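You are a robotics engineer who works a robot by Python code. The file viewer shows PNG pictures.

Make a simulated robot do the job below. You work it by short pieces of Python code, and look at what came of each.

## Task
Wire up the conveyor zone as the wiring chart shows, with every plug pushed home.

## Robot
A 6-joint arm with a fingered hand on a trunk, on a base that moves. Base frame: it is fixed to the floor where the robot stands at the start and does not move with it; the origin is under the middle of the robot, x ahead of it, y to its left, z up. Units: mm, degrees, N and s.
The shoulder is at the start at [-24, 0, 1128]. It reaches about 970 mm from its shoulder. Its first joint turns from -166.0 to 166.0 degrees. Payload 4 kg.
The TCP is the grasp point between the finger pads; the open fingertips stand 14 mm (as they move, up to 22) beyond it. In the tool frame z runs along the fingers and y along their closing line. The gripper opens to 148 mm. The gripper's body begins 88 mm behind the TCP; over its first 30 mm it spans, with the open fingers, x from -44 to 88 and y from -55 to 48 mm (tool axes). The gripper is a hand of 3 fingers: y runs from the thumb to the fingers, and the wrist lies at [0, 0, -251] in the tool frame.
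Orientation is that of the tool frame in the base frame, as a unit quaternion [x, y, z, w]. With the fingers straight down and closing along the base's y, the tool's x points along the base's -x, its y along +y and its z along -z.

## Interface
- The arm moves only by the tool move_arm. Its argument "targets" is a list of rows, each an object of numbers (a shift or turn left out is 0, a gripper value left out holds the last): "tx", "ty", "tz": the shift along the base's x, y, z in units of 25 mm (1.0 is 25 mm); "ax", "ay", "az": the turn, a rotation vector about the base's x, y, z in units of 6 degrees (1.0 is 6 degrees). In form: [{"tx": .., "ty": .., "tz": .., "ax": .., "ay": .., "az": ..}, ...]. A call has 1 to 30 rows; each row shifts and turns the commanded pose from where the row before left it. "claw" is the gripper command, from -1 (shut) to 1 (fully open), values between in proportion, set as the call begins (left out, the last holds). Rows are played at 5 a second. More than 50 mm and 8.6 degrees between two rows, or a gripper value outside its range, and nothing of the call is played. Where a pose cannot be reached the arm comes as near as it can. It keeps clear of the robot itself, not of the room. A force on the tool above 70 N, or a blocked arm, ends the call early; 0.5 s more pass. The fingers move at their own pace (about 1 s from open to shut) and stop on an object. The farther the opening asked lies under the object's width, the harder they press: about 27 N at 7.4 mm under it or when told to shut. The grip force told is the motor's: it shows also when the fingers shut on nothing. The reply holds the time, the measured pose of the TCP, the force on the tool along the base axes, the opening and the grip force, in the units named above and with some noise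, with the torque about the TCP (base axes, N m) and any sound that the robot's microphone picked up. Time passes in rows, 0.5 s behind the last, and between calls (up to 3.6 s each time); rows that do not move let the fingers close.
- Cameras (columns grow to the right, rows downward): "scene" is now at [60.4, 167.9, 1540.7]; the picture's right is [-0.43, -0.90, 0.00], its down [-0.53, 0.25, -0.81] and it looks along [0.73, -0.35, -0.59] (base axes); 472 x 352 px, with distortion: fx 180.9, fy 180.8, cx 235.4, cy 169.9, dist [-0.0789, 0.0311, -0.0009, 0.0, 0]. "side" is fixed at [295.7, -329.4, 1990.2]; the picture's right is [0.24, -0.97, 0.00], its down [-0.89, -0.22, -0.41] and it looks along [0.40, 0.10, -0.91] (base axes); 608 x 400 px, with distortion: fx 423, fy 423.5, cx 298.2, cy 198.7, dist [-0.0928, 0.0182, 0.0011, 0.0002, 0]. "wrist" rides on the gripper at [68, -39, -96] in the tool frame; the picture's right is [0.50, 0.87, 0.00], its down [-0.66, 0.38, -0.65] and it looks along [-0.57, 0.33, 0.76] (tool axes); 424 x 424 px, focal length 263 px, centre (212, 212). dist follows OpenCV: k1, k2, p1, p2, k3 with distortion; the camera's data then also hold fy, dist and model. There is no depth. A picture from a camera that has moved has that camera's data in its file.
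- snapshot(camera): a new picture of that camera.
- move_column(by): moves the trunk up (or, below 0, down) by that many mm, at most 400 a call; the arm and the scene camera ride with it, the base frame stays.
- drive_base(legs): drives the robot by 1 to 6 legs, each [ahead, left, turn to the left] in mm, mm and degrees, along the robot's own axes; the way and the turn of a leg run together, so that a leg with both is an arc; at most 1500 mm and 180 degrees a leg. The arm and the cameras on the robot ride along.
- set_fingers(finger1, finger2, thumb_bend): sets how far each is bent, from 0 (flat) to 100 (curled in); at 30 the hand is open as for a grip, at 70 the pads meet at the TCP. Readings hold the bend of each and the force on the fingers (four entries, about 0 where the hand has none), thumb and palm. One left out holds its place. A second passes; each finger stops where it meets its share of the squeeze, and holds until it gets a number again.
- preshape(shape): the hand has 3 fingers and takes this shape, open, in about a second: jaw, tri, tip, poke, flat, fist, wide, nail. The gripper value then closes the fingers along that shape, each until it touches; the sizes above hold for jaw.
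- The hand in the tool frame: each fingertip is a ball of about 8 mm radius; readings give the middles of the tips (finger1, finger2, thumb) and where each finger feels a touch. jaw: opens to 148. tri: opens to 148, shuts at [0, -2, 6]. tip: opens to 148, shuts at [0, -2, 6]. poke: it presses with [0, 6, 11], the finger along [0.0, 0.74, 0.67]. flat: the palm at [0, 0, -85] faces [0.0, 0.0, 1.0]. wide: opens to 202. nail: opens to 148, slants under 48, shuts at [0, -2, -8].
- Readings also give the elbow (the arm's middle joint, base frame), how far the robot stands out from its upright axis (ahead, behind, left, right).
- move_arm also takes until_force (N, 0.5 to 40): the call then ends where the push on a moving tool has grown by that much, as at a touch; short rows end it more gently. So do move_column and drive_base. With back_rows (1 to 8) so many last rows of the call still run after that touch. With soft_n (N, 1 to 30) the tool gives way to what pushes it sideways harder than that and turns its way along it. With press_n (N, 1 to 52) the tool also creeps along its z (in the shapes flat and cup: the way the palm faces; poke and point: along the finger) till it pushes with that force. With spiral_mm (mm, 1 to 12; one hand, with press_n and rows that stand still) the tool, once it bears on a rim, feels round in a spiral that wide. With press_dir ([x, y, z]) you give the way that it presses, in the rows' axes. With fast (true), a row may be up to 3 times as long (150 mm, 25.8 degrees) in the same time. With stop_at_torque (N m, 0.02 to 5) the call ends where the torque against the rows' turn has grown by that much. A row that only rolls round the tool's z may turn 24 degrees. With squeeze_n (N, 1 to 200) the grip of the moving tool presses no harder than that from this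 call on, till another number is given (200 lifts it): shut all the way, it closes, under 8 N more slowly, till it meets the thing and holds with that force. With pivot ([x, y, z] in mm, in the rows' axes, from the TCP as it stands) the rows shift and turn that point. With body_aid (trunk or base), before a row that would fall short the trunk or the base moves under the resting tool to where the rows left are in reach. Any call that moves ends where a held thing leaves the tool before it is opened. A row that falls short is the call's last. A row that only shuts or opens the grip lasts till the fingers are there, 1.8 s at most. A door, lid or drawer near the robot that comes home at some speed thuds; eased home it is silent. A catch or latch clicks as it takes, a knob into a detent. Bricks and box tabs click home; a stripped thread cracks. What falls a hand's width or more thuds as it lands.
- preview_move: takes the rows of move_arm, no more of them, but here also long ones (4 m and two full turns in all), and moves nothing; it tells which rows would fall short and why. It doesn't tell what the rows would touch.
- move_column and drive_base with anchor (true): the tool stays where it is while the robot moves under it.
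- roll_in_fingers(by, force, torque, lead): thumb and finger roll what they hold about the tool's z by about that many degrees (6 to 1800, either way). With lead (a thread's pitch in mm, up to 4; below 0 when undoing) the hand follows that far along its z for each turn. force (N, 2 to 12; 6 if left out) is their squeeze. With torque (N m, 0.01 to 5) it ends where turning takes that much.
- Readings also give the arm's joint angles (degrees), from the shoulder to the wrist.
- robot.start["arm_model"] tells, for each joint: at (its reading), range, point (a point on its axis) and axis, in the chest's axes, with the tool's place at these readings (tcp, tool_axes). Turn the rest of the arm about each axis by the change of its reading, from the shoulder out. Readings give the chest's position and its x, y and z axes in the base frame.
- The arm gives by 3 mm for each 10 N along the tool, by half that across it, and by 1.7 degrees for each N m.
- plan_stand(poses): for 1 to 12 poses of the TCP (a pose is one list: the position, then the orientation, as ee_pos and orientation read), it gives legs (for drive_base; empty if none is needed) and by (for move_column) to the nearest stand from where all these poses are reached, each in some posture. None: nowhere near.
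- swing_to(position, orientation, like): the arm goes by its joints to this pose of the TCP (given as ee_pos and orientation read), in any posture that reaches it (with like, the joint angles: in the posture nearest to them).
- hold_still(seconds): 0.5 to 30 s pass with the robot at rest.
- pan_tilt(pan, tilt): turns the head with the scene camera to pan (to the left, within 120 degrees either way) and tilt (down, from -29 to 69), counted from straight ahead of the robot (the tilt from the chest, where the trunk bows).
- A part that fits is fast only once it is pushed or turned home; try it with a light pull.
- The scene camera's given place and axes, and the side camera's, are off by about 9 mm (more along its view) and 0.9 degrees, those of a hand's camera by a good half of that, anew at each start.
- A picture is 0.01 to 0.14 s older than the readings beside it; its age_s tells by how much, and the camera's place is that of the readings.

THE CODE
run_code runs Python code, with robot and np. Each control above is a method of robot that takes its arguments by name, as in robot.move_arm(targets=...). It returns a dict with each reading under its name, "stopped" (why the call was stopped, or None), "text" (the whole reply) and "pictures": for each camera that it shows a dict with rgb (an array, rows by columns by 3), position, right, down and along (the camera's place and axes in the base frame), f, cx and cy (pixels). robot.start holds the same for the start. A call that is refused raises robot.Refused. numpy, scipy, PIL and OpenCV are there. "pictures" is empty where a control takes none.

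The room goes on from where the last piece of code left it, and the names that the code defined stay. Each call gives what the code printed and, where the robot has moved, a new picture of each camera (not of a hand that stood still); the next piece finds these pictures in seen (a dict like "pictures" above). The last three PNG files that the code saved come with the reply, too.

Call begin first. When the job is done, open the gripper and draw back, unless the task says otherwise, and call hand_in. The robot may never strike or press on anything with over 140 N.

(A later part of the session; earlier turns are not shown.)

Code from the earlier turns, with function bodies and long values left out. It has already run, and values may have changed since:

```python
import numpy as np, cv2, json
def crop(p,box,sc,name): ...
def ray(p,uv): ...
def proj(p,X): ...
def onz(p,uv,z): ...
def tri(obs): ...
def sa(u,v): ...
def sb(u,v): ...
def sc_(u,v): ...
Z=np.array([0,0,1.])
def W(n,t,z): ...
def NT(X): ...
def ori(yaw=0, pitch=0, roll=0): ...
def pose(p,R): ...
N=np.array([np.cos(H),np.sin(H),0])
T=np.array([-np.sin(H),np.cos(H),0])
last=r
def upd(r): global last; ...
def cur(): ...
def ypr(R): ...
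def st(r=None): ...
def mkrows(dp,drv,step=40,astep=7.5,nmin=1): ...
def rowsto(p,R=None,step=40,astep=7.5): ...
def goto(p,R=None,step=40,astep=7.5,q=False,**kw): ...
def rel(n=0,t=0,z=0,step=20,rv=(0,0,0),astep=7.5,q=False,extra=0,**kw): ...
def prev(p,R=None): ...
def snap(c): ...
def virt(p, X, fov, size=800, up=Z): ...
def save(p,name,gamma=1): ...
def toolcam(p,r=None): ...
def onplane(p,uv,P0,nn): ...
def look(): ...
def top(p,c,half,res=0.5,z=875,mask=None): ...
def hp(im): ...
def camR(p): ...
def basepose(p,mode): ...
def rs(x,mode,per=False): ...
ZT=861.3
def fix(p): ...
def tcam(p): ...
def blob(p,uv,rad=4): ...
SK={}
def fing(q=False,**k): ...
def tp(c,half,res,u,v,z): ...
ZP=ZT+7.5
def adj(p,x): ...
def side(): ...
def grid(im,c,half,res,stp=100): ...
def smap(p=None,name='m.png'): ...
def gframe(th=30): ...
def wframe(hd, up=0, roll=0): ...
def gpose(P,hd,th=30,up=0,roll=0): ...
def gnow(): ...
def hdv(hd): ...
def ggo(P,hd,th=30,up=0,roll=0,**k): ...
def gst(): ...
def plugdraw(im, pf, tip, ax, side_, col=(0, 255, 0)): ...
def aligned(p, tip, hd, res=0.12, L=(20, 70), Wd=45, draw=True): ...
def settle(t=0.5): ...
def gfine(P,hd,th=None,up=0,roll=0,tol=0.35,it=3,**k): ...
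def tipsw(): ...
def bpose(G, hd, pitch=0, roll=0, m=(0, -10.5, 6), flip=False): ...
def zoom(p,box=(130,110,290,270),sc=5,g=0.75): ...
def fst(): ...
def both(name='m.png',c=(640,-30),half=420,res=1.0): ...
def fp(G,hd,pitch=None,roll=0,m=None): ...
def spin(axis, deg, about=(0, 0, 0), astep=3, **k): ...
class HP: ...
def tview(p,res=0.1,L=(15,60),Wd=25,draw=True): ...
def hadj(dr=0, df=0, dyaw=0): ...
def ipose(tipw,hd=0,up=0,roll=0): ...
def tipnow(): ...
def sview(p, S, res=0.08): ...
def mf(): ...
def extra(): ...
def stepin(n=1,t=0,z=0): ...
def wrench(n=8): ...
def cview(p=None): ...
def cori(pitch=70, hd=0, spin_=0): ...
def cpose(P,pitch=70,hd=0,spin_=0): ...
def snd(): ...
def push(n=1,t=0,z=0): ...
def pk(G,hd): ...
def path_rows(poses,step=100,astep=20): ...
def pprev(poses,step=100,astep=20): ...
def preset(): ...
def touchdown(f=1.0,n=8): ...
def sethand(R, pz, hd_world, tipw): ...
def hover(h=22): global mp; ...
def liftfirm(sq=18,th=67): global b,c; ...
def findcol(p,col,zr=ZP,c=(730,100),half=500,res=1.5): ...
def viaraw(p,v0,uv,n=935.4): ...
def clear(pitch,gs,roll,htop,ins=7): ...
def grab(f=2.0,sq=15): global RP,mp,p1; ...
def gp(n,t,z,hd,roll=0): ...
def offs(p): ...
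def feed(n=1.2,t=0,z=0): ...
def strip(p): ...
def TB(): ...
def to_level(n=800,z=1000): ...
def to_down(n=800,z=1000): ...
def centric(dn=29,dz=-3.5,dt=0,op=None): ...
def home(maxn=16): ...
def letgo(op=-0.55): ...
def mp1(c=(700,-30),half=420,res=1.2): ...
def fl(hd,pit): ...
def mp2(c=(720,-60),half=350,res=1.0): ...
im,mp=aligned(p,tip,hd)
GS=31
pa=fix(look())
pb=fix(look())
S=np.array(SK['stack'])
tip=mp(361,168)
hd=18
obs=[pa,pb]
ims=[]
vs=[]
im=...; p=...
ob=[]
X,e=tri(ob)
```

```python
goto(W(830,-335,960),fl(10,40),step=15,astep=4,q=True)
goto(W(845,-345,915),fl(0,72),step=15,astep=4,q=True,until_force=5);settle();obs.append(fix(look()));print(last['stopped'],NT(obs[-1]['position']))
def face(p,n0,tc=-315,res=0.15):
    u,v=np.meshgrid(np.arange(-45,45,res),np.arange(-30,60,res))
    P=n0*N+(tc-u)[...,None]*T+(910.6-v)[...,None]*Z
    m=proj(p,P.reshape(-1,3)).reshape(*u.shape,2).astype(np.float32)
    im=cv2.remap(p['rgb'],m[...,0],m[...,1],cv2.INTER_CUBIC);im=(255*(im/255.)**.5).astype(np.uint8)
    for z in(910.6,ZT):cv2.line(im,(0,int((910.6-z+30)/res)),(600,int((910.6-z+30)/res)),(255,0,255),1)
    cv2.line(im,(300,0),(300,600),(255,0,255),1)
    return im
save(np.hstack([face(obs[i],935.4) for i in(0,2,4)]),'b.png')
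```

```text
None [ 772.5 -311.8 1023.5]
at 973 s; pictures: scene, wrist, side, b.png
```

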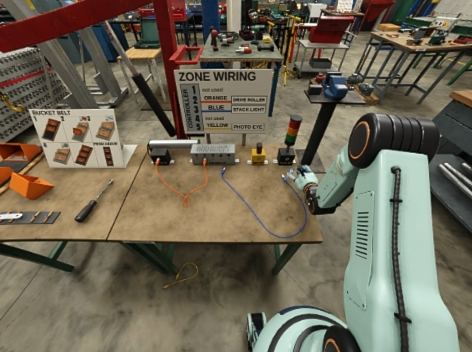

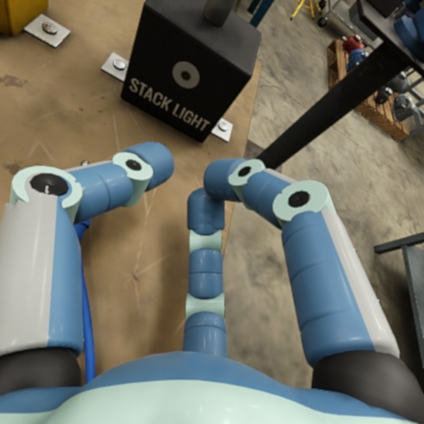

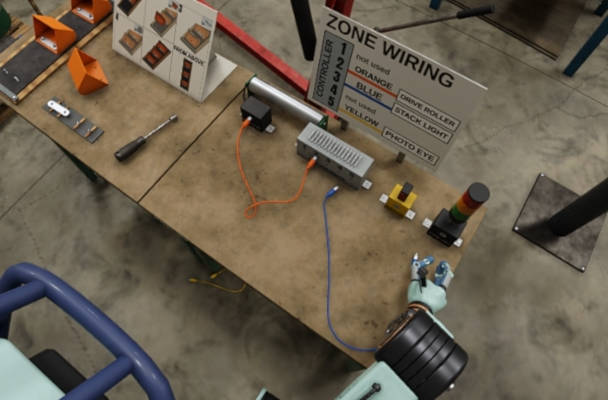

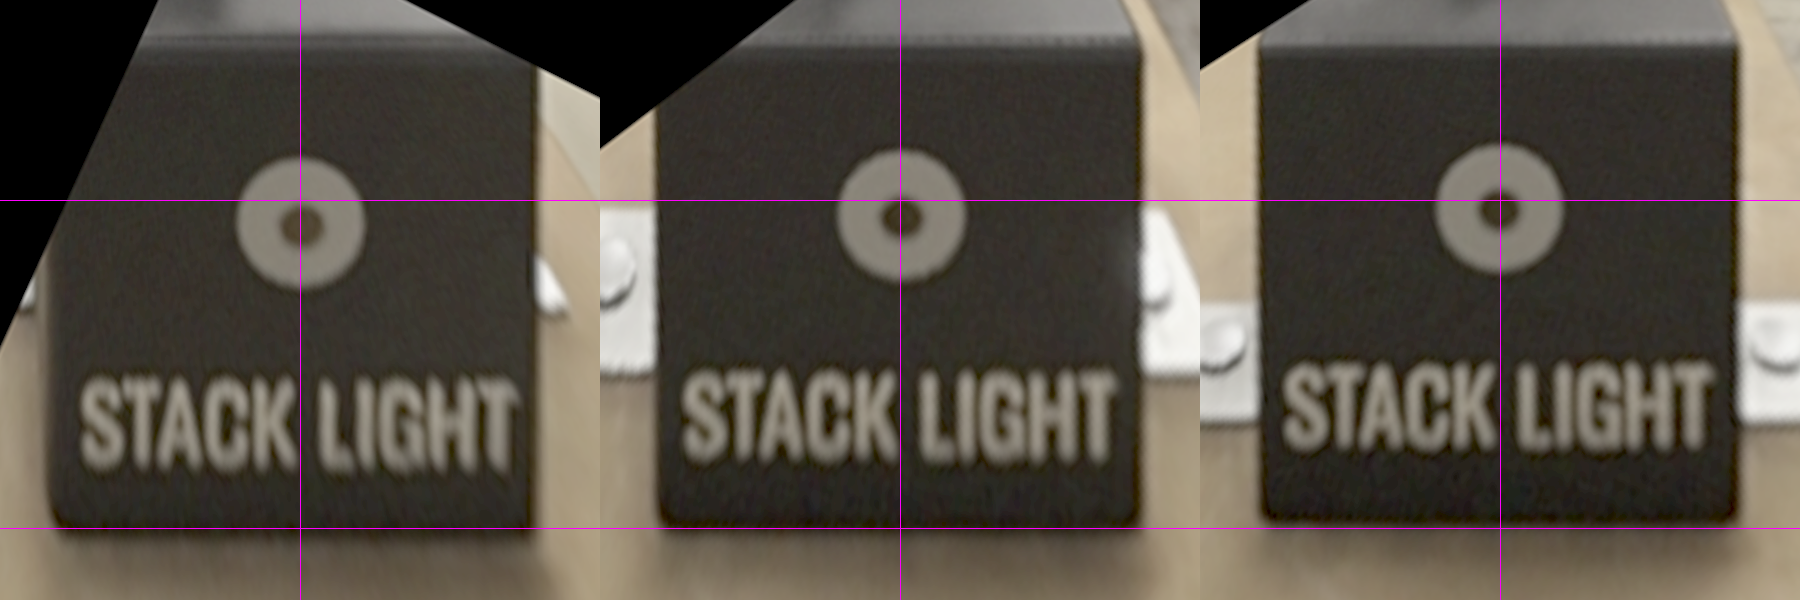

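```python
SK['stack']=W(933.1,-314.7,910.8);S=SK['stack']
goto(W(830,-335,960),fl(10,40),step=15,astep=4,q=True)
goto(*pk(tip-hdv(hd)*GS+Z*50,hd),step=15,astep=4,q=True);hover(18)
sethand(pk(tip-hdv(hd)*GS,hd)[1],pk(tip-hdv(hd)*GS,hd)[0],hd,tip)
for rl in(0,-10,-20,-25):
    P_,R_=ipose(S+N*5,0,0,rl);print(rl,'cam',NT(P_+R_.apply([68,-39,-96])),'body',NT(P_+R_.apply([88,0,-88])),NT(P_+R_.apply([88,-55,-118])))
pprev([ipose(S-N*50-Z*15,8,0,-5),ipose(S-N*14,0,0,-20),ipose(S+N*5,0,0,-20)])
```

```text
[[ 845.6 -304.7  890.8]
 [ 833.9 -308.4  884.2]
 [ 830.9 -278.1  888.7]] [9.9, 44.2, 0.0, 92.6, 34.1, 25.3, 33.5] None
0 cam [ 933.9 -295.6 1032.5] body [ 955.4 -334.5 1029.5] [ 944.6 -281.6 1061.2]
-10 cam [ 933.9 -274.8 1027.3] body [ 955.4 -313.6 1031.1] [ 944.6 -256.  1053.2]
-20 cam [ 933.9 -255.2 1018.6] body [ 955.4 -292.7 1029.1] [ 944.6 -232.2 1040.9]
-25 cam [ 933.9 -246.  1013. ] body [ 955.4 -282.5 1026.7] [ 944.6 -221.1 1033.2]
3 every row is in reach
at 979 s; pictures: scene, wrist, side, a.png
```

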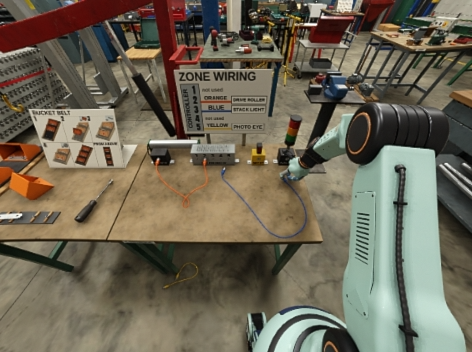

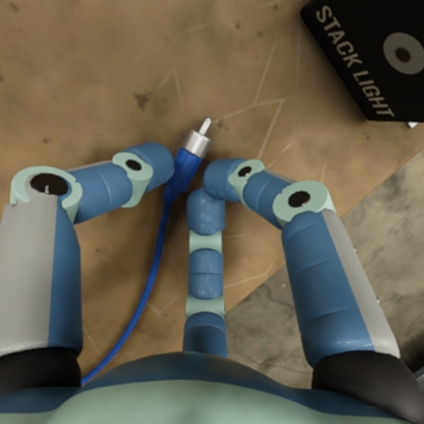

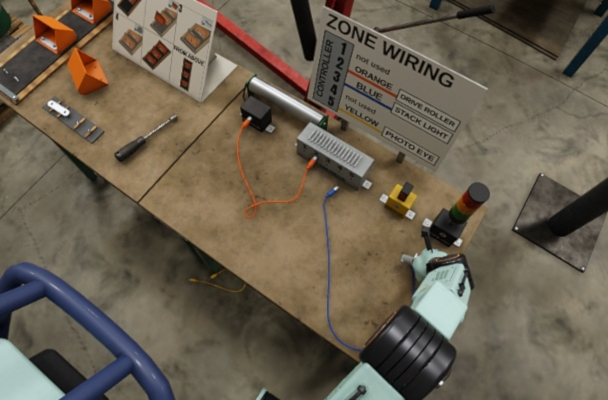

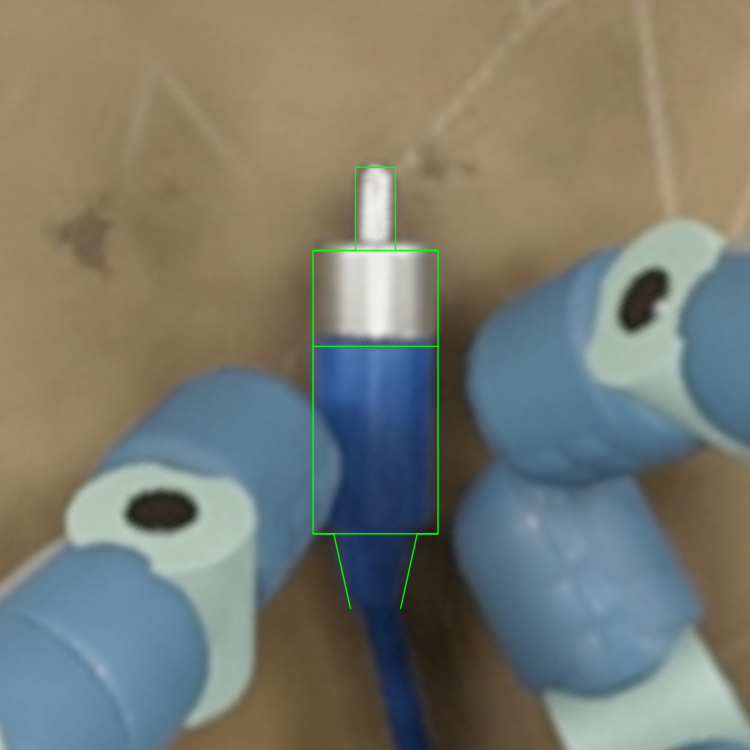

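```python
tip=mp(375,163);GS=30.5;grab(2,15)
```

```text
[70.0, 71.0, 60.0] [[8.1, 4.3, 6.1], [-4.1, 3.2, 5.0], [0.0, -27.2, 6.3]] [0.1, 5.2, 0.0, 0.0, 0.0, 0.0] [None, [-2.4, 0.8, 10.7], None] meanF [-0.7 -0.1  2.2]
[[ 851.  -305.3  871.6]
 [ 839.4 -307.6  868.3]
 [ 834.3 -277.4  870.8]]
[70.0, 71.0, 63.0] [[8.4, 3.1, 5.0], [-4.7, 1.9, 4.2], [0.1, -23.2, 7.3]] [0.0, 5.5, 0.1, 0.1, 8.8, 0.1] [None, [-3.3, -1.0, 5.4], [-1.7, -21.2, 12.0]] meanF [-0.3 -0.2  2.5]
[70.0, 71.0, 65.0] [[6.8, 4.0, 5.0], [-6.8, 3.2, 3.5], [-0.4, -21.7, 7.4]] [0.0, 7.2, 0.1, 0.1, 10.5, 0.0] [None, [-4.4, 0.9, 5.1], [-2.1, -17.7, 10.0]] meanF [-0.1  0.1  4.2]
[69.0, 71.0, 64.0] [[8.2, 6.4, 6.4], [-3.9, 6.8, 5.4], [0.0, -18.6, 5.5]] [0.0, 14.1, 0.1, 0.0, 11.5, 0.1] [None, [-3.0, 3.1, 5.9], [0.0, -12.8, 6.8]] meanF [-0.5  0.5  3.2]
[70.0, 71.0, 65.0] [[6.2, 5.1, 5.3], [-4.6, 4.3, 3.3], [0.2, -19.7, 7.1]] [0.0, 13.1, 0.0, 0.0, 12.2, 0.0] [None, [-3.7, 0.0, 5.1], [-1.7, -14.7, 6.3]] meanF [ 0.  -0.8  3.8]
[[ 849.3 -305.5  871.6]
 [ 838.7 -307.9  869.6]
 [ 837.  -283.2  869.5]]
t 999.6 ntz [ 840.5 -303.2  874.6] ypr [-162.3  -21.3   -4.2] F [-1.2 -1.4  3.6] Tq [28. 11. 40.] w 11.1 gf 12.3 stop None {'touch': [None, [-4.2, 0.5, 5.2], [-1.4, -15.3, 6.6]]}
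at 1000 s; pictures: scene, wrist, side, a.png
```

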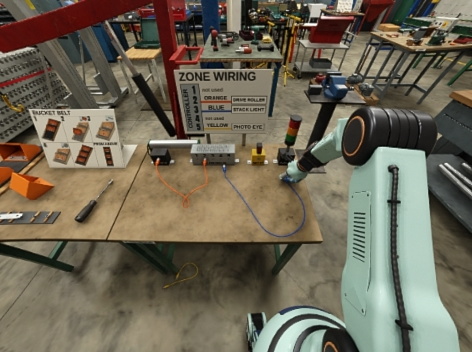

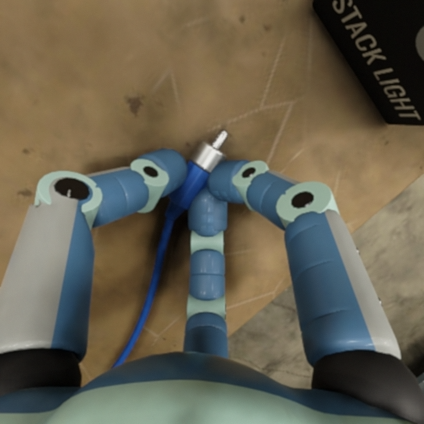

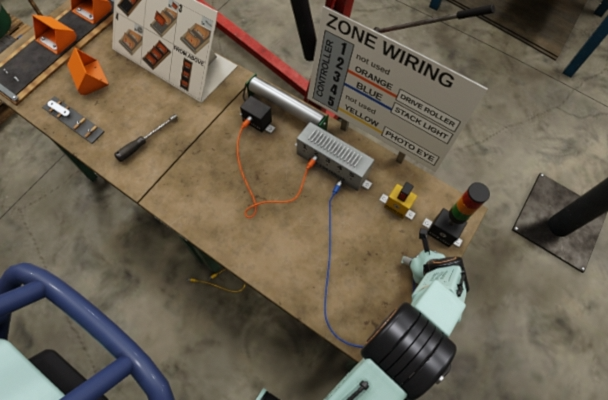

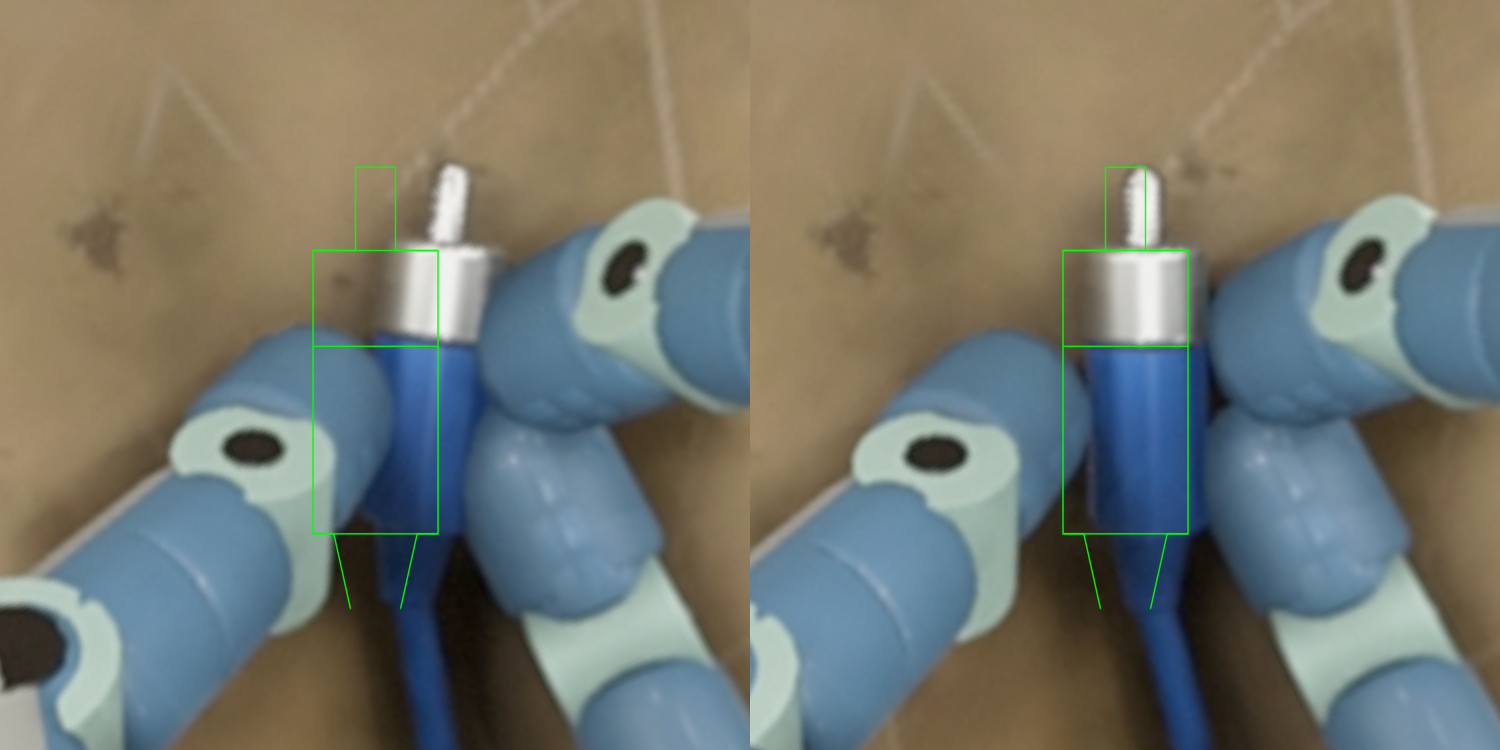

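```python
fing(finger1=72);fst()
if last['finger forces'][0]<2: fing(finger1=73);fst()
p1=look();RP=cur()[1];im,mp=aligned(fix(p1),tip,hd);save(im,'a.png');print(tipsw())
```

```text
{'finger1': 72} [70.0, 71.0, 66.0] [[6.7, 5.9, 5.4], [-5.4, 3.3, 4.3], [-0.3, -20.4, 7.6]] d 27.3 [0.1, 11.5, 0.1, 0.0, 14.7, 0.1] 13.1
[70.0, 71.0, 66.0] [[6.7, 5.9, 5.4], [-5.4, 3.3, 4.3], [-0.3, -20.4, 7.6]] [0.1, 11.5, 0.1, 0.0, 14.7, 0.1] [None, [-3.8, 0.0, 4.4], [-2.1, -15.5, 10.4]] meanF [-0.8  0.2  5.3]
{'finger1': 73} [70.0, 71.0, 66.0] [[6.7, 5.9, 5.4], [-5.4, 3.3, 4.3], [-0.3, -20.4, 7.6]] d 27.3 [0.0, 11.6, 0.0, 0.0, 14.6, 0.0] 12.9
[70.0, 71.0, 66.0] [[6.7, 5.9, 5.4], [-5.4, 3.3, 4.3], [-0.3, -20.4, 7.6]] [0.0, 11.6, 0.0, 0.0, 14.6, 0.0] [None, [-4.7, 0.4, 4.9], [-2.5, -16.5, 11.4]] meanF [-0.9  0.6  6.2]
[[ 848.8 -306.2  872.4]
 [ 836.8 -307.   869.2]
 [ 835.3 -282.6  869.7]]
at 1003 s; pictures: scene, wrist, side, a.png
```

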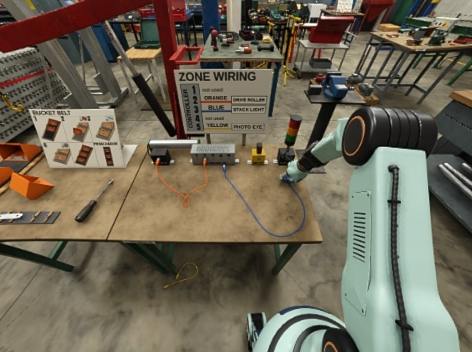

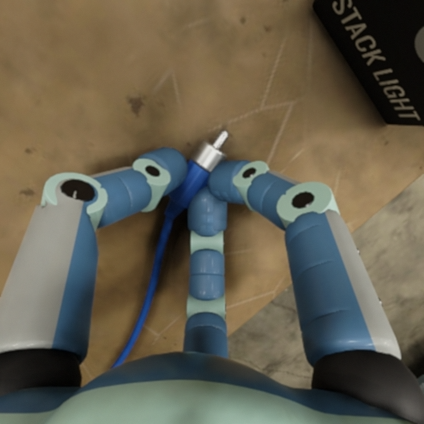

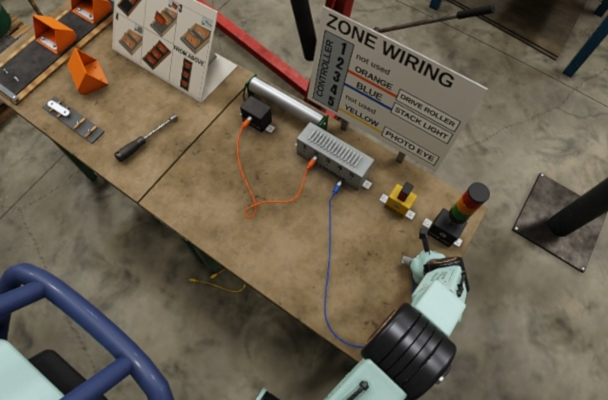

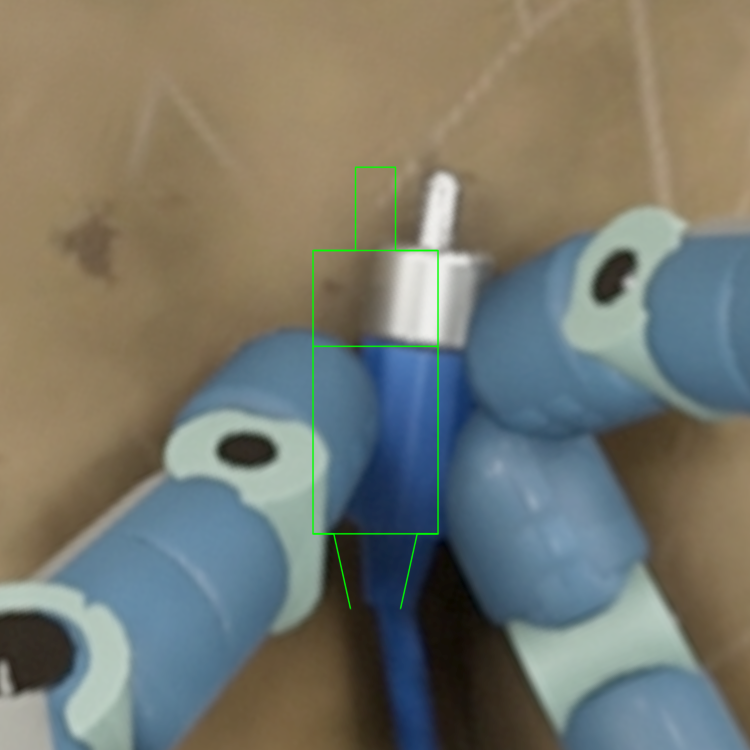

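```python
fing(thumb_bend=63);fing(thumb_bend=61);fing(finger1=69,finger2=68,thumb_bend=59)
rel(z=16,step=4,q=True);settle()
fing(finger1=72,finger2=69,thumb_bend=60);fing(finger1=72,finger2=71,thumb_bend=60)
p=fix(look());im,mp=aligned(p,tip,hd);save(im,'a.png');print(tipsw())
```

```text
{'thumb_bend': 63} [71.0, 71.0, 63.0] [[6.2, 5.5, 4.8], [-7.0, 4.2, 4.4], [0.1, -20.7, 6.8]] d 27.0 [0.1, 7.8, 0.0, 0.0, 3.4, 0.0] 5.8
{'thumb_bend': 61} [71.0, 71.0, 59.0] [[5.6, 3.3, 4.3], [-6.7, 2.8, 3.5], [0.8, -25.2, 4.1]] d 28.9 [0.0, 4.9, 0.0, 0.1, 0.3, 0.0] 2.3
{'finger1': 69, 'finger2': 68, 'thumb_bend': 59} [69.0, 70.0, 59.0] [[8.5, 4.6, 6.1], [-10.3, 4.0, 1.5], [-0.2, -27.3, 6.4]] d 33.1 [0.1, 1.5, 0.1, 0.0, 0.0, 0.1] 0.7
{'finger1': 72, 'finger2': 69, 'thumb_bend': 60} [72.0, 68.0, 60.0] [[4.5, 2.2, 4.0], [-8.3, 6.1, 5.0], [-0.4, -26.2, 6.2]] d 28.9 [0.0, 0.0, 0.1, 0.0, 0.0, 0.0] 0.0
{'finger1': 72, 'finger2': 71, 'thumb_bend': 60} [71.0, 69.0, 60.0] [[4.5, 2.2, 4.0], [-7.7, 5.1, 6.2], [-0.4, -26.2, 6.2]] d 28.9 [0.1, 0.0, 0.0, 0.1, 0.0, 0.0] 0.1
[[ 845.6 -304.3  887.5]
 [ 836.3 -309.9  880.8]
 [ 833.4 -278.2  885.6]]
at 1014 s; pictures: scene, wrist, side, a.png
```

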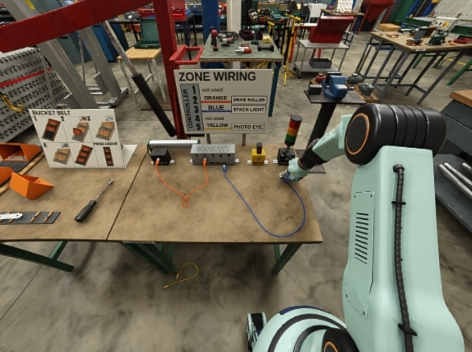

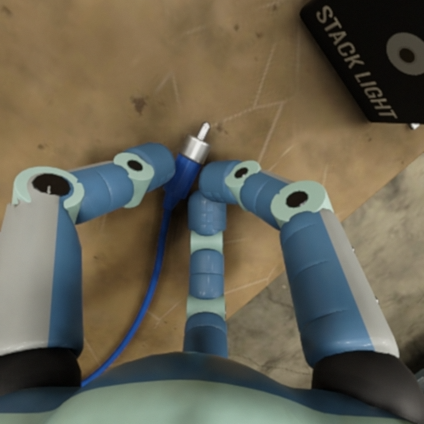

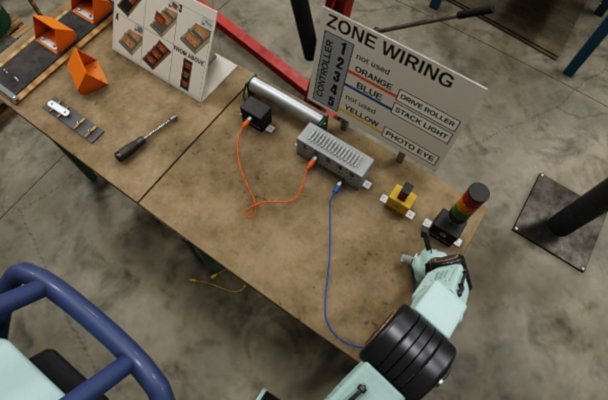

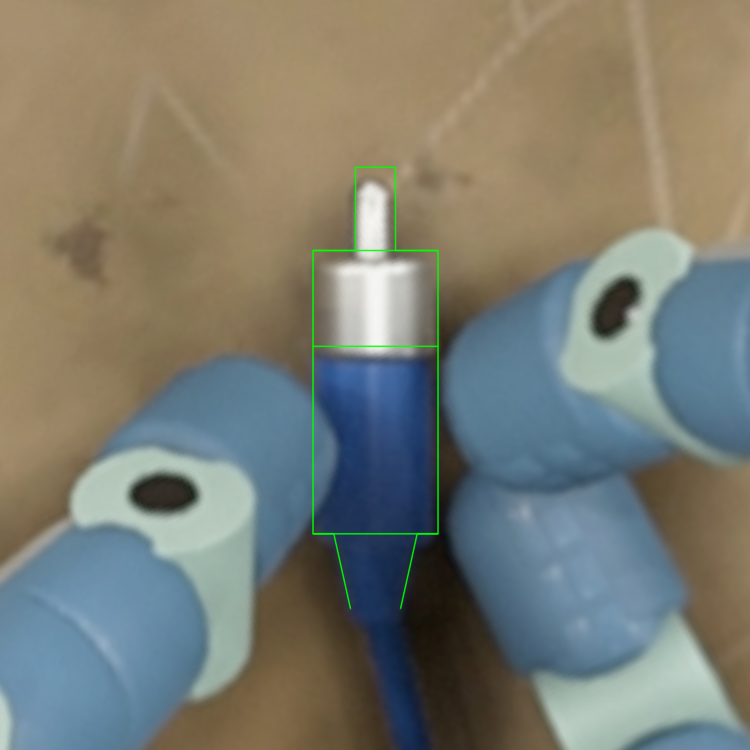

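```python
tip=mp(373,177);GS=29.5;grab(1.5,15)
```

```text
[71.0, 70.0, 60.0] [[5.2, 1.0, 4.4], [-6.7, 3.6, 5.0], [-0.4, -26.2, 6.2]] [0.0, 0.0, 0.0, 0.0, 0.1, 0.1] None meanF [ 0.3 -0.3  1.9]
[[ 844.1 -301.4  874.6]
 [ 834.5 -306.9  869.6]
 [ 831.3 -276.7  872.9]]
[71.0, 70.0, 63.0] [[5.9, 1.8, 3.3], [-7.0, 4.2, 5.5], [-0.4, -21.8, 6.3]] [0.1, 0.0, 0.0, 0.0, 2.3, 0.0] [None, None, [-0.3, -16.7, 7.6]] meanF [-0.3  0.5  1.5]
[71.0, 71.0, 62.0] [[4.5, 3.1, 4.5], [-6.7, 3.3, 4.7], [0.3, -22.1, 5.2]] [0.1, 7.2, 0.0, 0.0, 5.7, 0.1] [None, [-5.4, -1.1, 4.4], [-0.7, -15.7, 7.7]] meanF [ 0.4 -0.2  0.7]
[71.0, 71.0, 63.0] [[5.6, 2.9, 2.9], [-7.5, 1.5, 4.0], [-0.4, -21.5, 6.2]] [0.0, 8.9, 0.0, 0.0, 7.3, 0.0] [None, [-4.6, -1.2, 5.2], [-1.4, -15.5, 6.3]] meanF [-0.  -0.   1.1]
[70.0, 70.0, 64.0] [[5.1, 6.4, 4.4], [-6.0, 6.1, 5.3], [0.2, -18.1, 5.2]] [0.0, 10.7, 0.0, 0.0, 9.3, 0.0] [None, [-4.8, 2.1, 6.5], [-0.8, -12.5, 7.7]] meanF [ 1.  -0.2  2.6]
[[ 847.7 -307.5  874. ]
 [ 838.  -310.   869.2]
 [ 836.  -285.5  873.2]]
t 1029.4 ntz [ 839.7 -303.6  876.7] ypr [-161.8  -21.3   -4.1] F [ 1.  -0.9  2. ] Tq [  4.  -9. -30.] w 9.3 gf 10.2 stop None {'touch': [None, [-5.9, 2.8, 6.2], [-1.2, -13.3, 7.7]]}
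at 1029 s; pictures: scene, wrist, side, a.png
```

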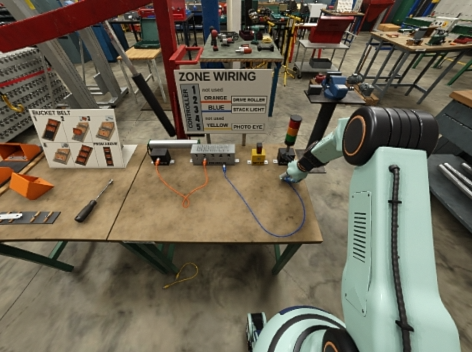

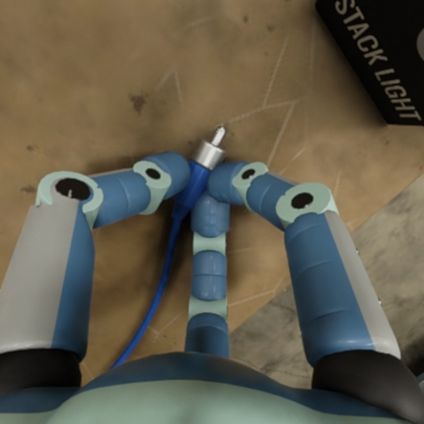

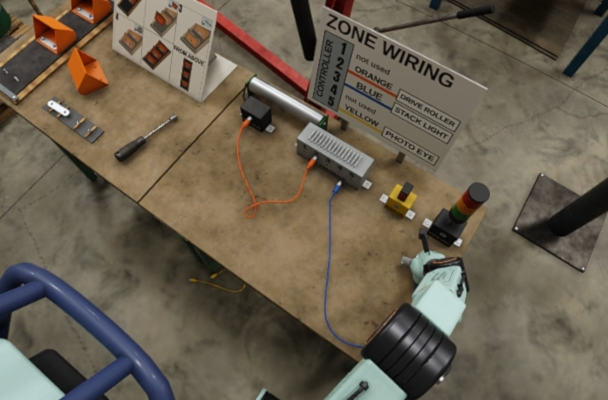

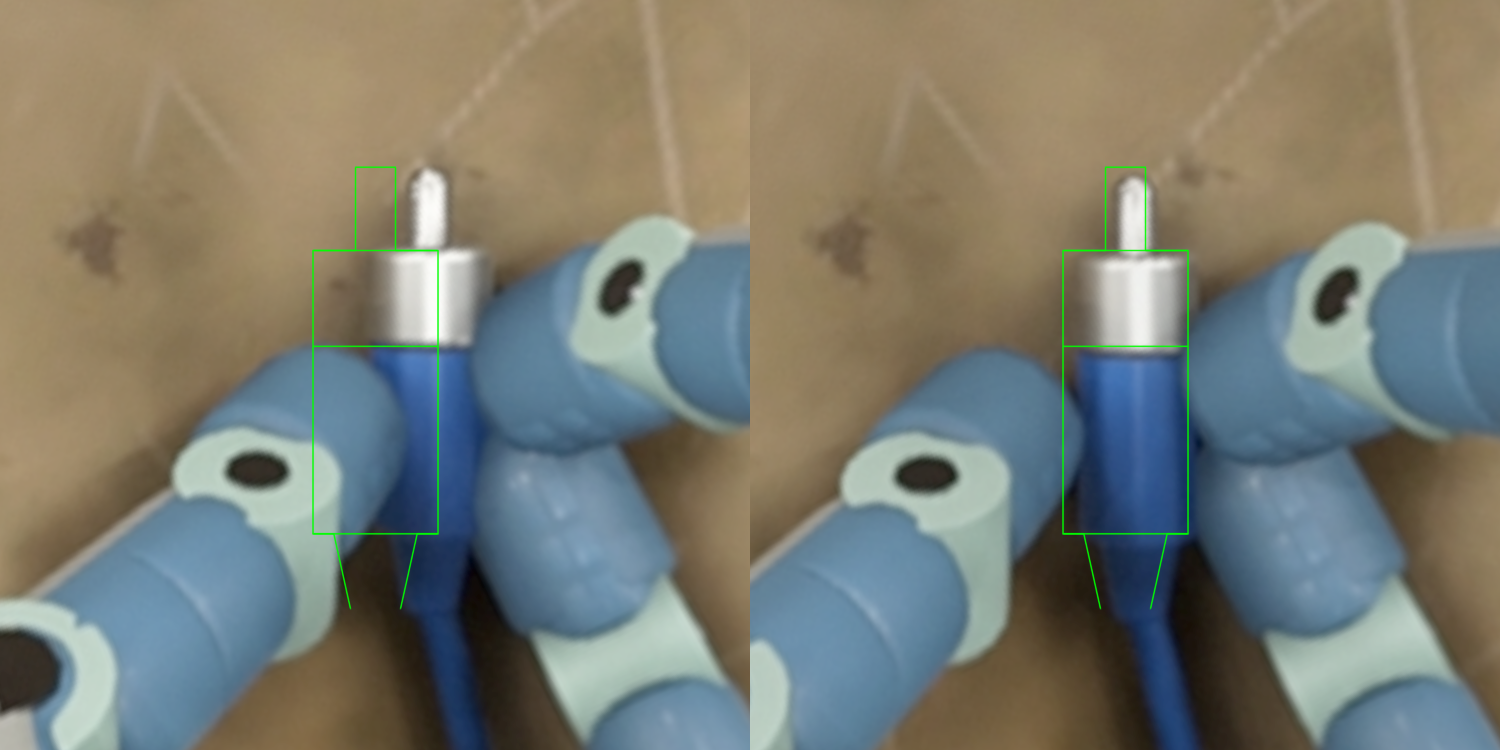

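```python
sethand(RP,p1['ee'],hd+0.5,mp(429,167))
for dz in(3,3):
    rel(z=dz,step=1.5,q=True);settle();fst()
settle(1.5);fst()
p=look();save(tview(p),'a.png')
```

```text
[70.0, 70.0, 64.0] [[5.1, 6.4, 4.4], [-6.7, 5.9, 5.0], [0.2, -18.1, 5.2]] [0.1, 10.0, 0.1, 0.0, 9.1, 0.0] [None, [-4.4, 1.3, 6.2], [-0.7, -13.1, 8.5]] meanF [-0.1  0.4  0.2]
[70.0, 70.0, 64.0] [[5.1, 6.4, 4.4], [-6.7, 5.9, 5.0], [0.2, -18.1, 5.2]] [0.0, 10.0, 0.0, 0.0, 9.1, 0.1] [None, [-4.2, 1.5, 5.8], [-0.9, -14.3, 8.4]] meanF [ 0.2 -0.2 -0.6]
[70.0, 70.0, 64.0] [[5.1, 6.4, 4.4], [-6.7, 5.9, 5.0], [0.2, -18.1, 5.2]] [0.0, 10.0, 0.0, 0.0, 9.0, 0.0] [None, [-4.9, 2.3, 5.5], [-0.6, -13.1, 7.9]] meanF [-0.   0.2 -0.1]
at 1034 s; pictures: scene, wrist, side, a.png
```

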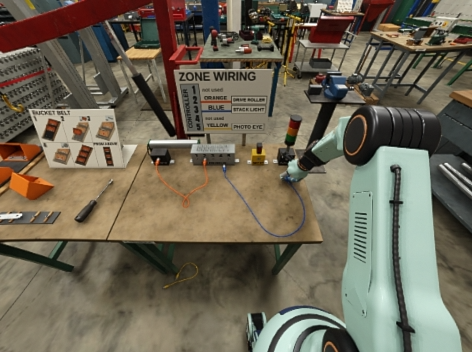

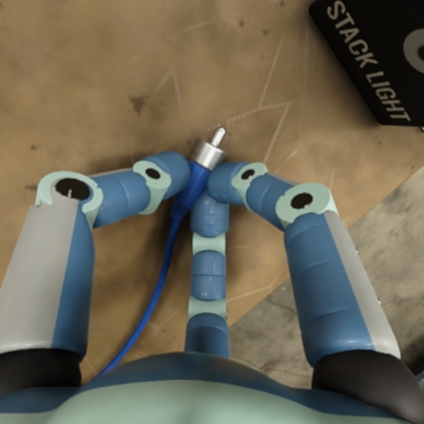

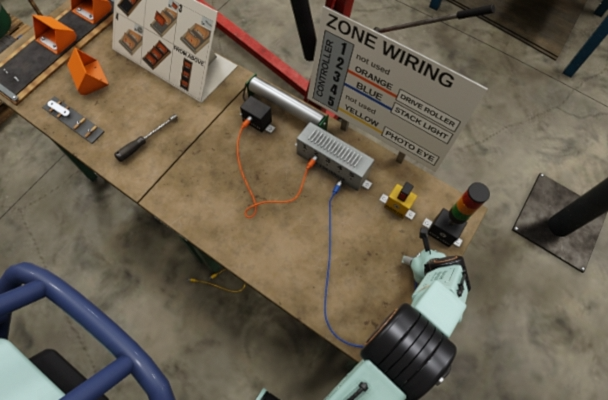

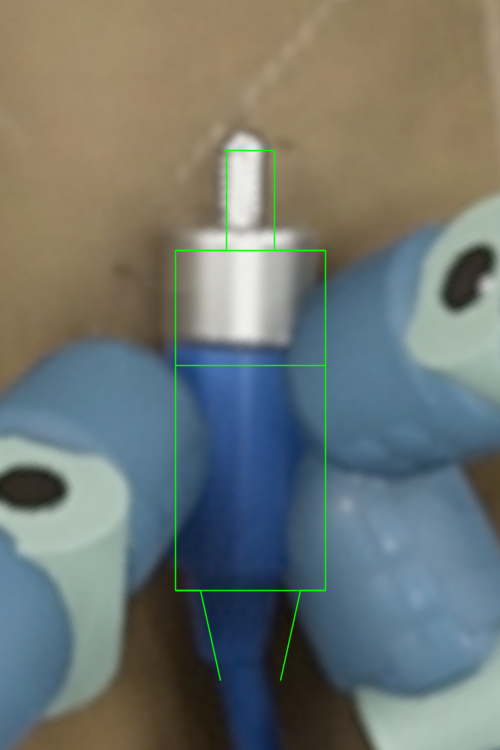

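```python
hadj(-0.8,2.0,1.0)
goto(*ipose(S-N*50-Z*15+T*18,8,0,-8),step=5,astep=2,q=True);fst()
goto(*ipose(S-N*14,0,0,-20),step=5,astep=2,until_force=4,q=True);settle();fst()
p=look();print(offs(p));save(np.hstack([sview(p,S),cv2.resize(tview(p),(500,750))]),'a.png')
```

```text
[70.0, 70.0, 64.0] [[5.1, 6.4, 4.4], [-6.7, 5.9, 5.0], [0.2, -18.1, 5.2]] [0.0, 9.7, 0.0, 0.0, 9.0, 0.1] [None, [-5.6, 1.5, 6.4], [-1.3, -13.1, 8.0]] meanF None
[70.0, 70.0, 64.0] [[5.1, 6.4, 4.4], [-7.1, 5.4, 5.3], [0.2, -18.1, 5.2]] [0.0, 9.5, 0.0, 0.2, 9.1, 0.0] [None, [-4.2, 1.4, 5.6], [-0.8, -12.4, 7.9]] meanF [-0.4  0.  -0.3]
(array([-14.9,  -1.2,   0.3]), array([-13.5,  -1.1,   0.4]))
at 1039 s; pictures: scene, wrist, side, a.png
```

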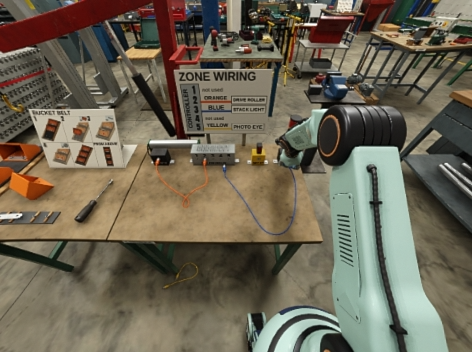

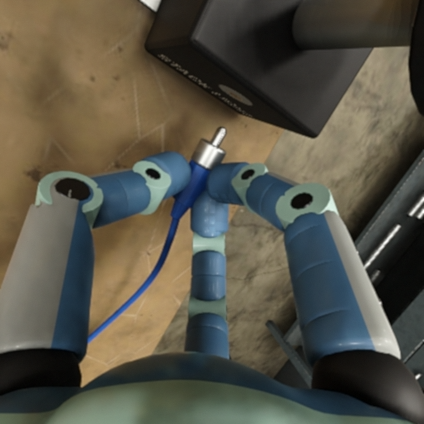

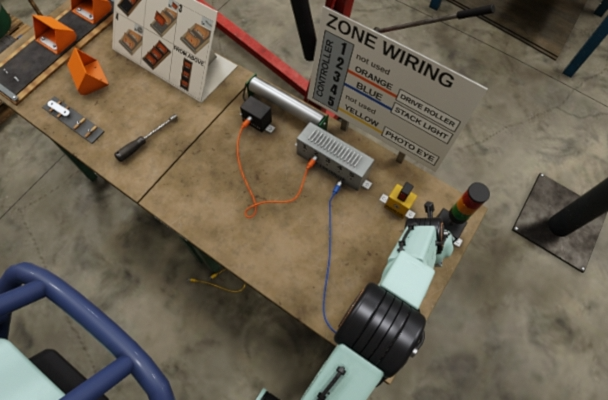

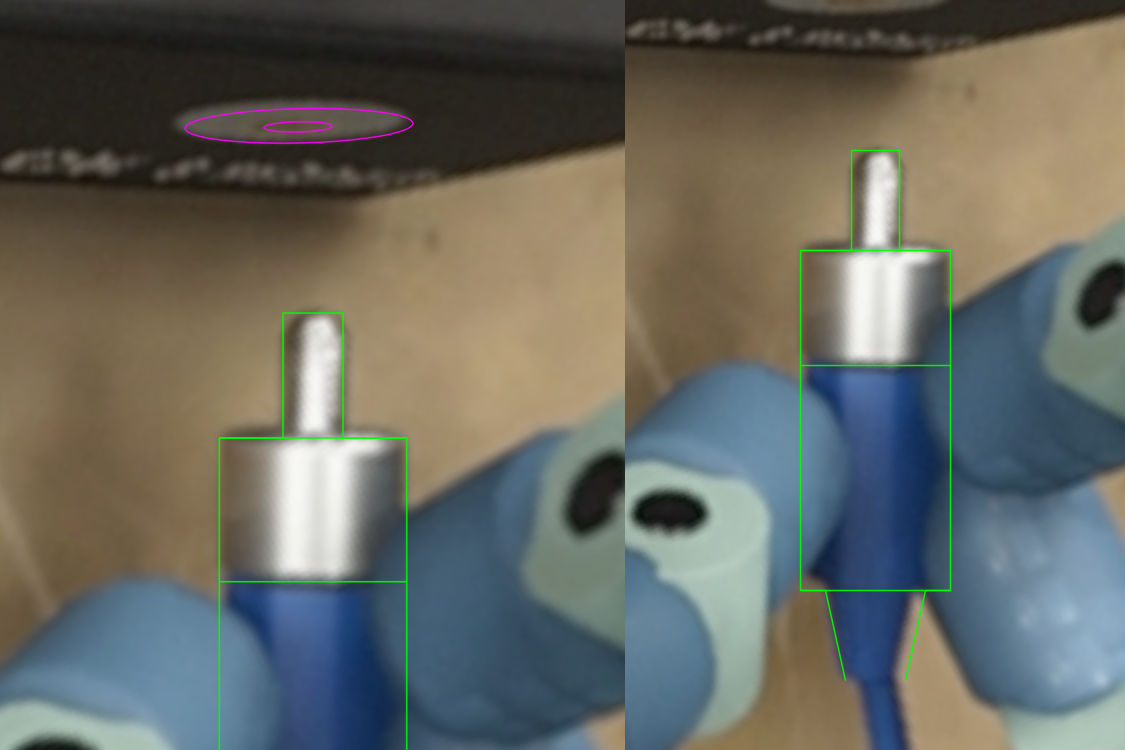

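```python
rel(n=10,t=1.7,z=-0.5,step=2.5,until_force=3,q=True);settle();fst()
p=look();print(offs(p),mf());save(sview(p,S),'a.png')
```

```text
[70.0, 70.0, 64.0] [[5.1, 6.4, 4.4], [-7.1, 5.4, 5.3], [0.2, -18.1, 5.2]] [0.1, 9.5, 0.0, 0.0, 9.1, 0.0] [None, [-4.9, 1.5, 5.7], [-0.2, -13.8, 7.8]] meanF [ 0.1  0.5 -0.1]
(array([-4. ,  0.2, -0.9]), array([-5.5,  1.5, -1.4])) [ 0.4 -0.5  0.2]
at 1041 s; pictures: scene, wrist, side, a.png
```

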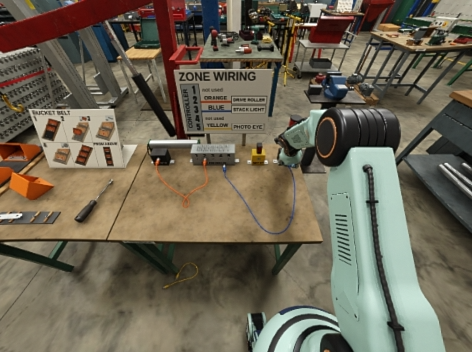

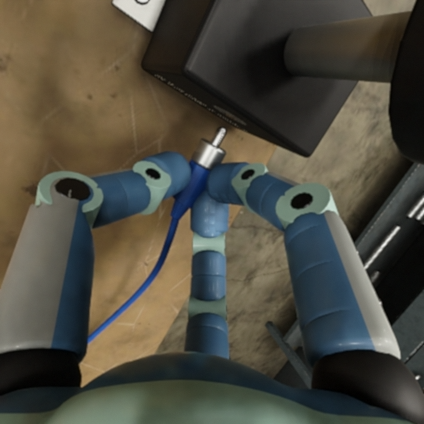

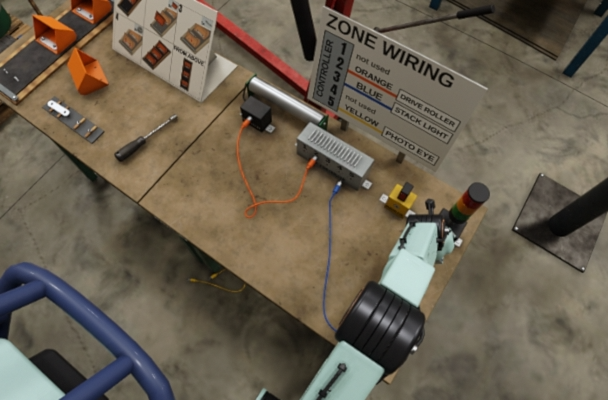

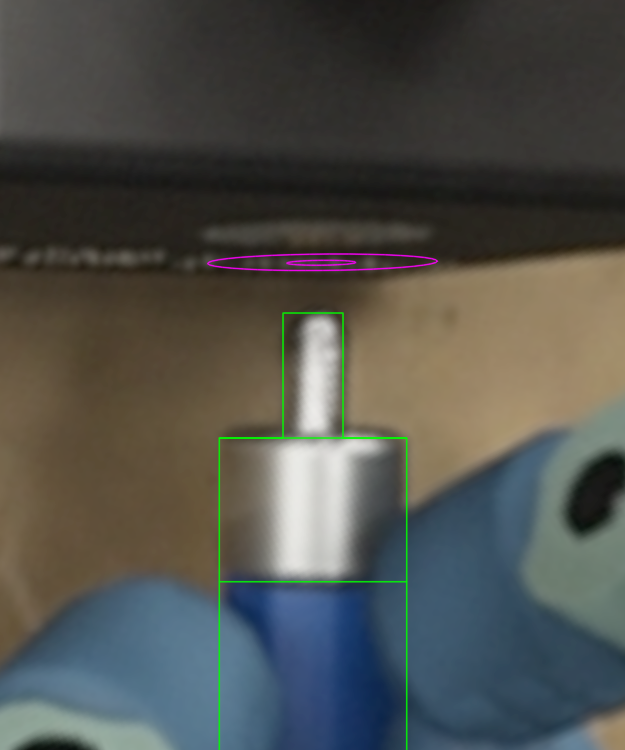

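```python
ims=[]
p=feed(3.5,0.3,0.6);ims.append(strip(p))
for i in range(7):
    p=feed(1.2);ims.append(strip(p))
    if mf()[0]<-5.5 or np.hypot(*mf()[1:])>4:break
save(np.hstack(ims[-6:]),'a.png');fst()
```

```text
F [-0.2 -0.1 -0. ] off [-1.6 -0.8  0.1] ff [0.0, 9.4, 9.1] [None, [-4.8, 1.4, 5.7], [-1.2, -12.9, 7.5]] []
F [-0.1 -0.2 -0.4] off [-1.1  0.3 -0.6] ff [0.1, 9.5, 9.1] [None, [-4.6, 2.2, 5.3], [-1.4, -12.9, 7.9]] []
F [-0.4  0.2 -0.2] off [1.3 0.6 0.6] ff [0.0, 9.5, 9.4] [None, [-4.3, 1.8, 5.4], [-1.5, -12.9, 7.9]] []
F [-1.2  0.1  0.8] off [ 0.9  0.8 -1.6] ff [0.1, 9.2, 9.4] [None, [-5.0, 0.9, 6.2], [-0.8, -13.1, 8.1]] []
F [-2.1  0.   0.3] off [ 2.   1.3 -1.2] ff [8.9, 7.7, 11.8] [[3.6, 0.7, 12.0], [-6.3, -0.3, 8.6], [-1.6, -13.8, 10.0]] []
F [-3.9  0.3 -0.6] off [ 4.1  0.8 -0.2] ff [8.7, 7.7, 11.6] [[2.2, 0.2, 10.9], [-6.6, -0.5, 8.4], [-1.6, -14.5, 9.8]] []
F [-4.8  0.3 -0.8] off [ 4.5  0.5 -0.1] ff [8.2, 8.0, 11.9] [[2.9, 0.5, 10.8], [-6.2, -0.1, 8.2], [-1.4, -14.4, 9.7]] []
F [-6.8  0.6 -1.4] off [ 4.8  1.8 -1.7] ff [8.6, 8.0, 11.7] [[2.9, 1.1, 10.7], [-6.4, 0.1, 7.2], [-0.7, -14.1, 9.7]] []
[71.0, 70.0, 67.0] [[4.8, 6.1, 4.7], [-7.7, 4.3, 4.9], [0.9, -18.3, 7.7]] [8.6, 8.0, 0.1, 0.0, 11.7, 0.2] [[2.9, 1.1, 10.7], [-6.4, 0.1, 7.2], [-0.7, -14.1, 9.7]] meanF [-6.8  0.6 -1.4]
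at 1054 s; pictures: scene, wrist, side, a.png
```

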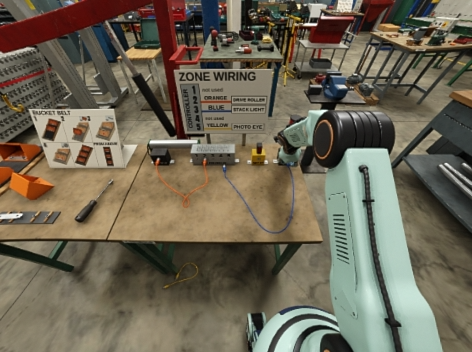

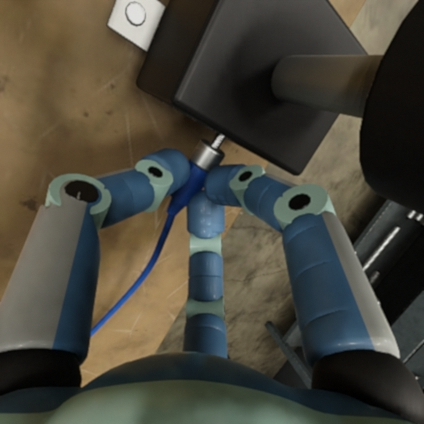

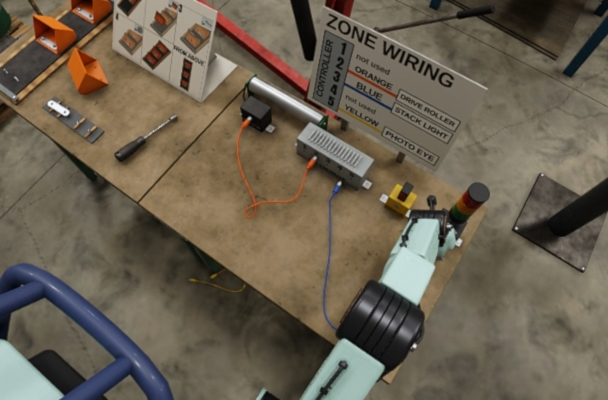

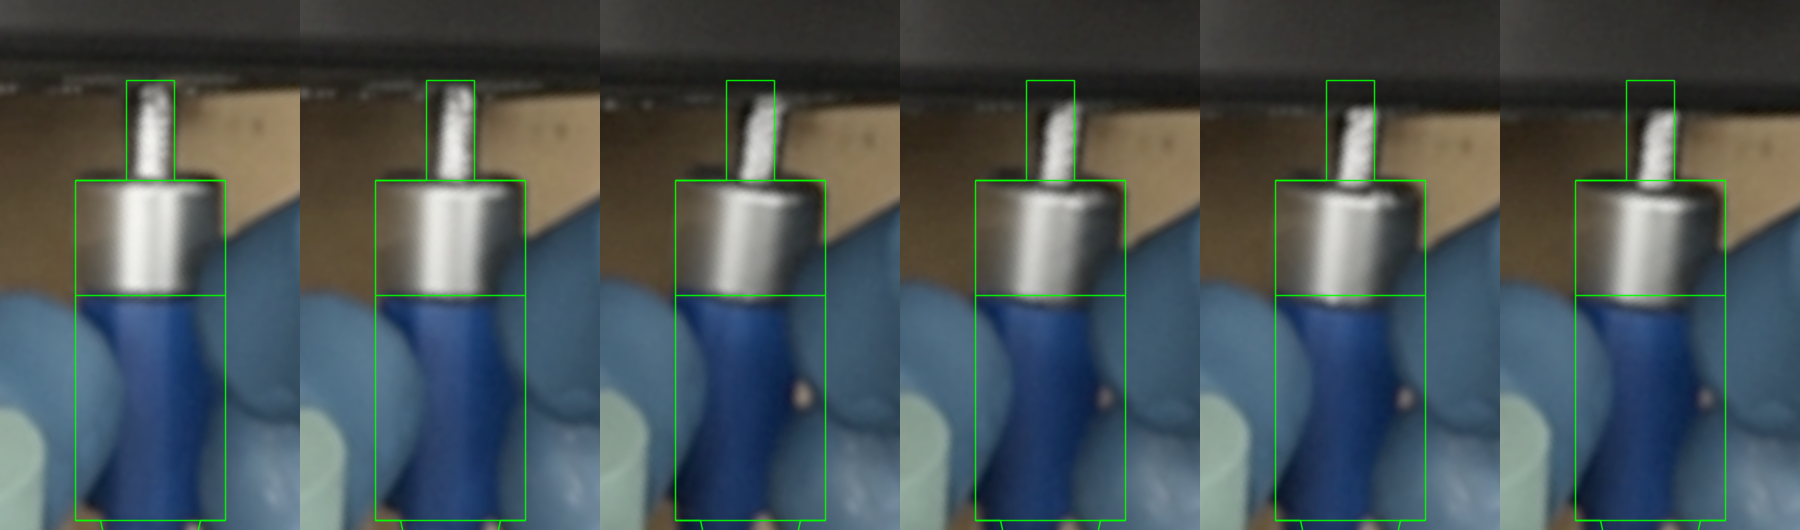

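```python
ims=[strip(p)]
p=feed(-1.2);ims.append(strip(p))
p=feed(0,-1.2,1.0);ims.append(strip(p))
p=feed(0,-1.0,1.0);ims.append(strip(p))
save(np.hstack(ims),'a.png');fst();print(last['torque'])
```

```text
F [-5.7  0.4 -1.1] off [ 4.8  1.9 -1.4] ff [8.6, 7.8, 11.5] [[3.6, 0.8, 10.6], [-5.9, 0.1, 6.6], [-1.7, -13.3, 10.1]] []
F [-5.3  1.5 -1. ] off [4.9 0.1 0.2] ff [7.0, 8.1, 12.1] [[3.1, 1.3, 11.2], [-6.3, 0.3, 7.6], [-1.0, -14.2, 10.0]] []
F [-3.4  1.6 -0.7] off [4.3 1.1 2.1] ff [6.9, 7.9, 11.7] [[3.1, 1.2, 10.7], [-6.7, 0.0, 7.6], [-0.7, -13.9, 10.3]] []
[71.0, 70.0, 67.0] [[5.2, 3.2, 3.6], [-7.7, 4.3, 4.9], [0.6, -17.3, 8.9]] [6.9, 7.9, 0.0, 0.0, 11.7, 0.0] [[3.1, 1.2, 10.7], [-6.7, 0.0, 7.6], [-0.7, -13.9, 10.3]] meanF [-3.4  1.6 -0.7]
[0.06, 0.0, 0.06]
at 1058 s; pictures: scene, wrist, side, a.png
```

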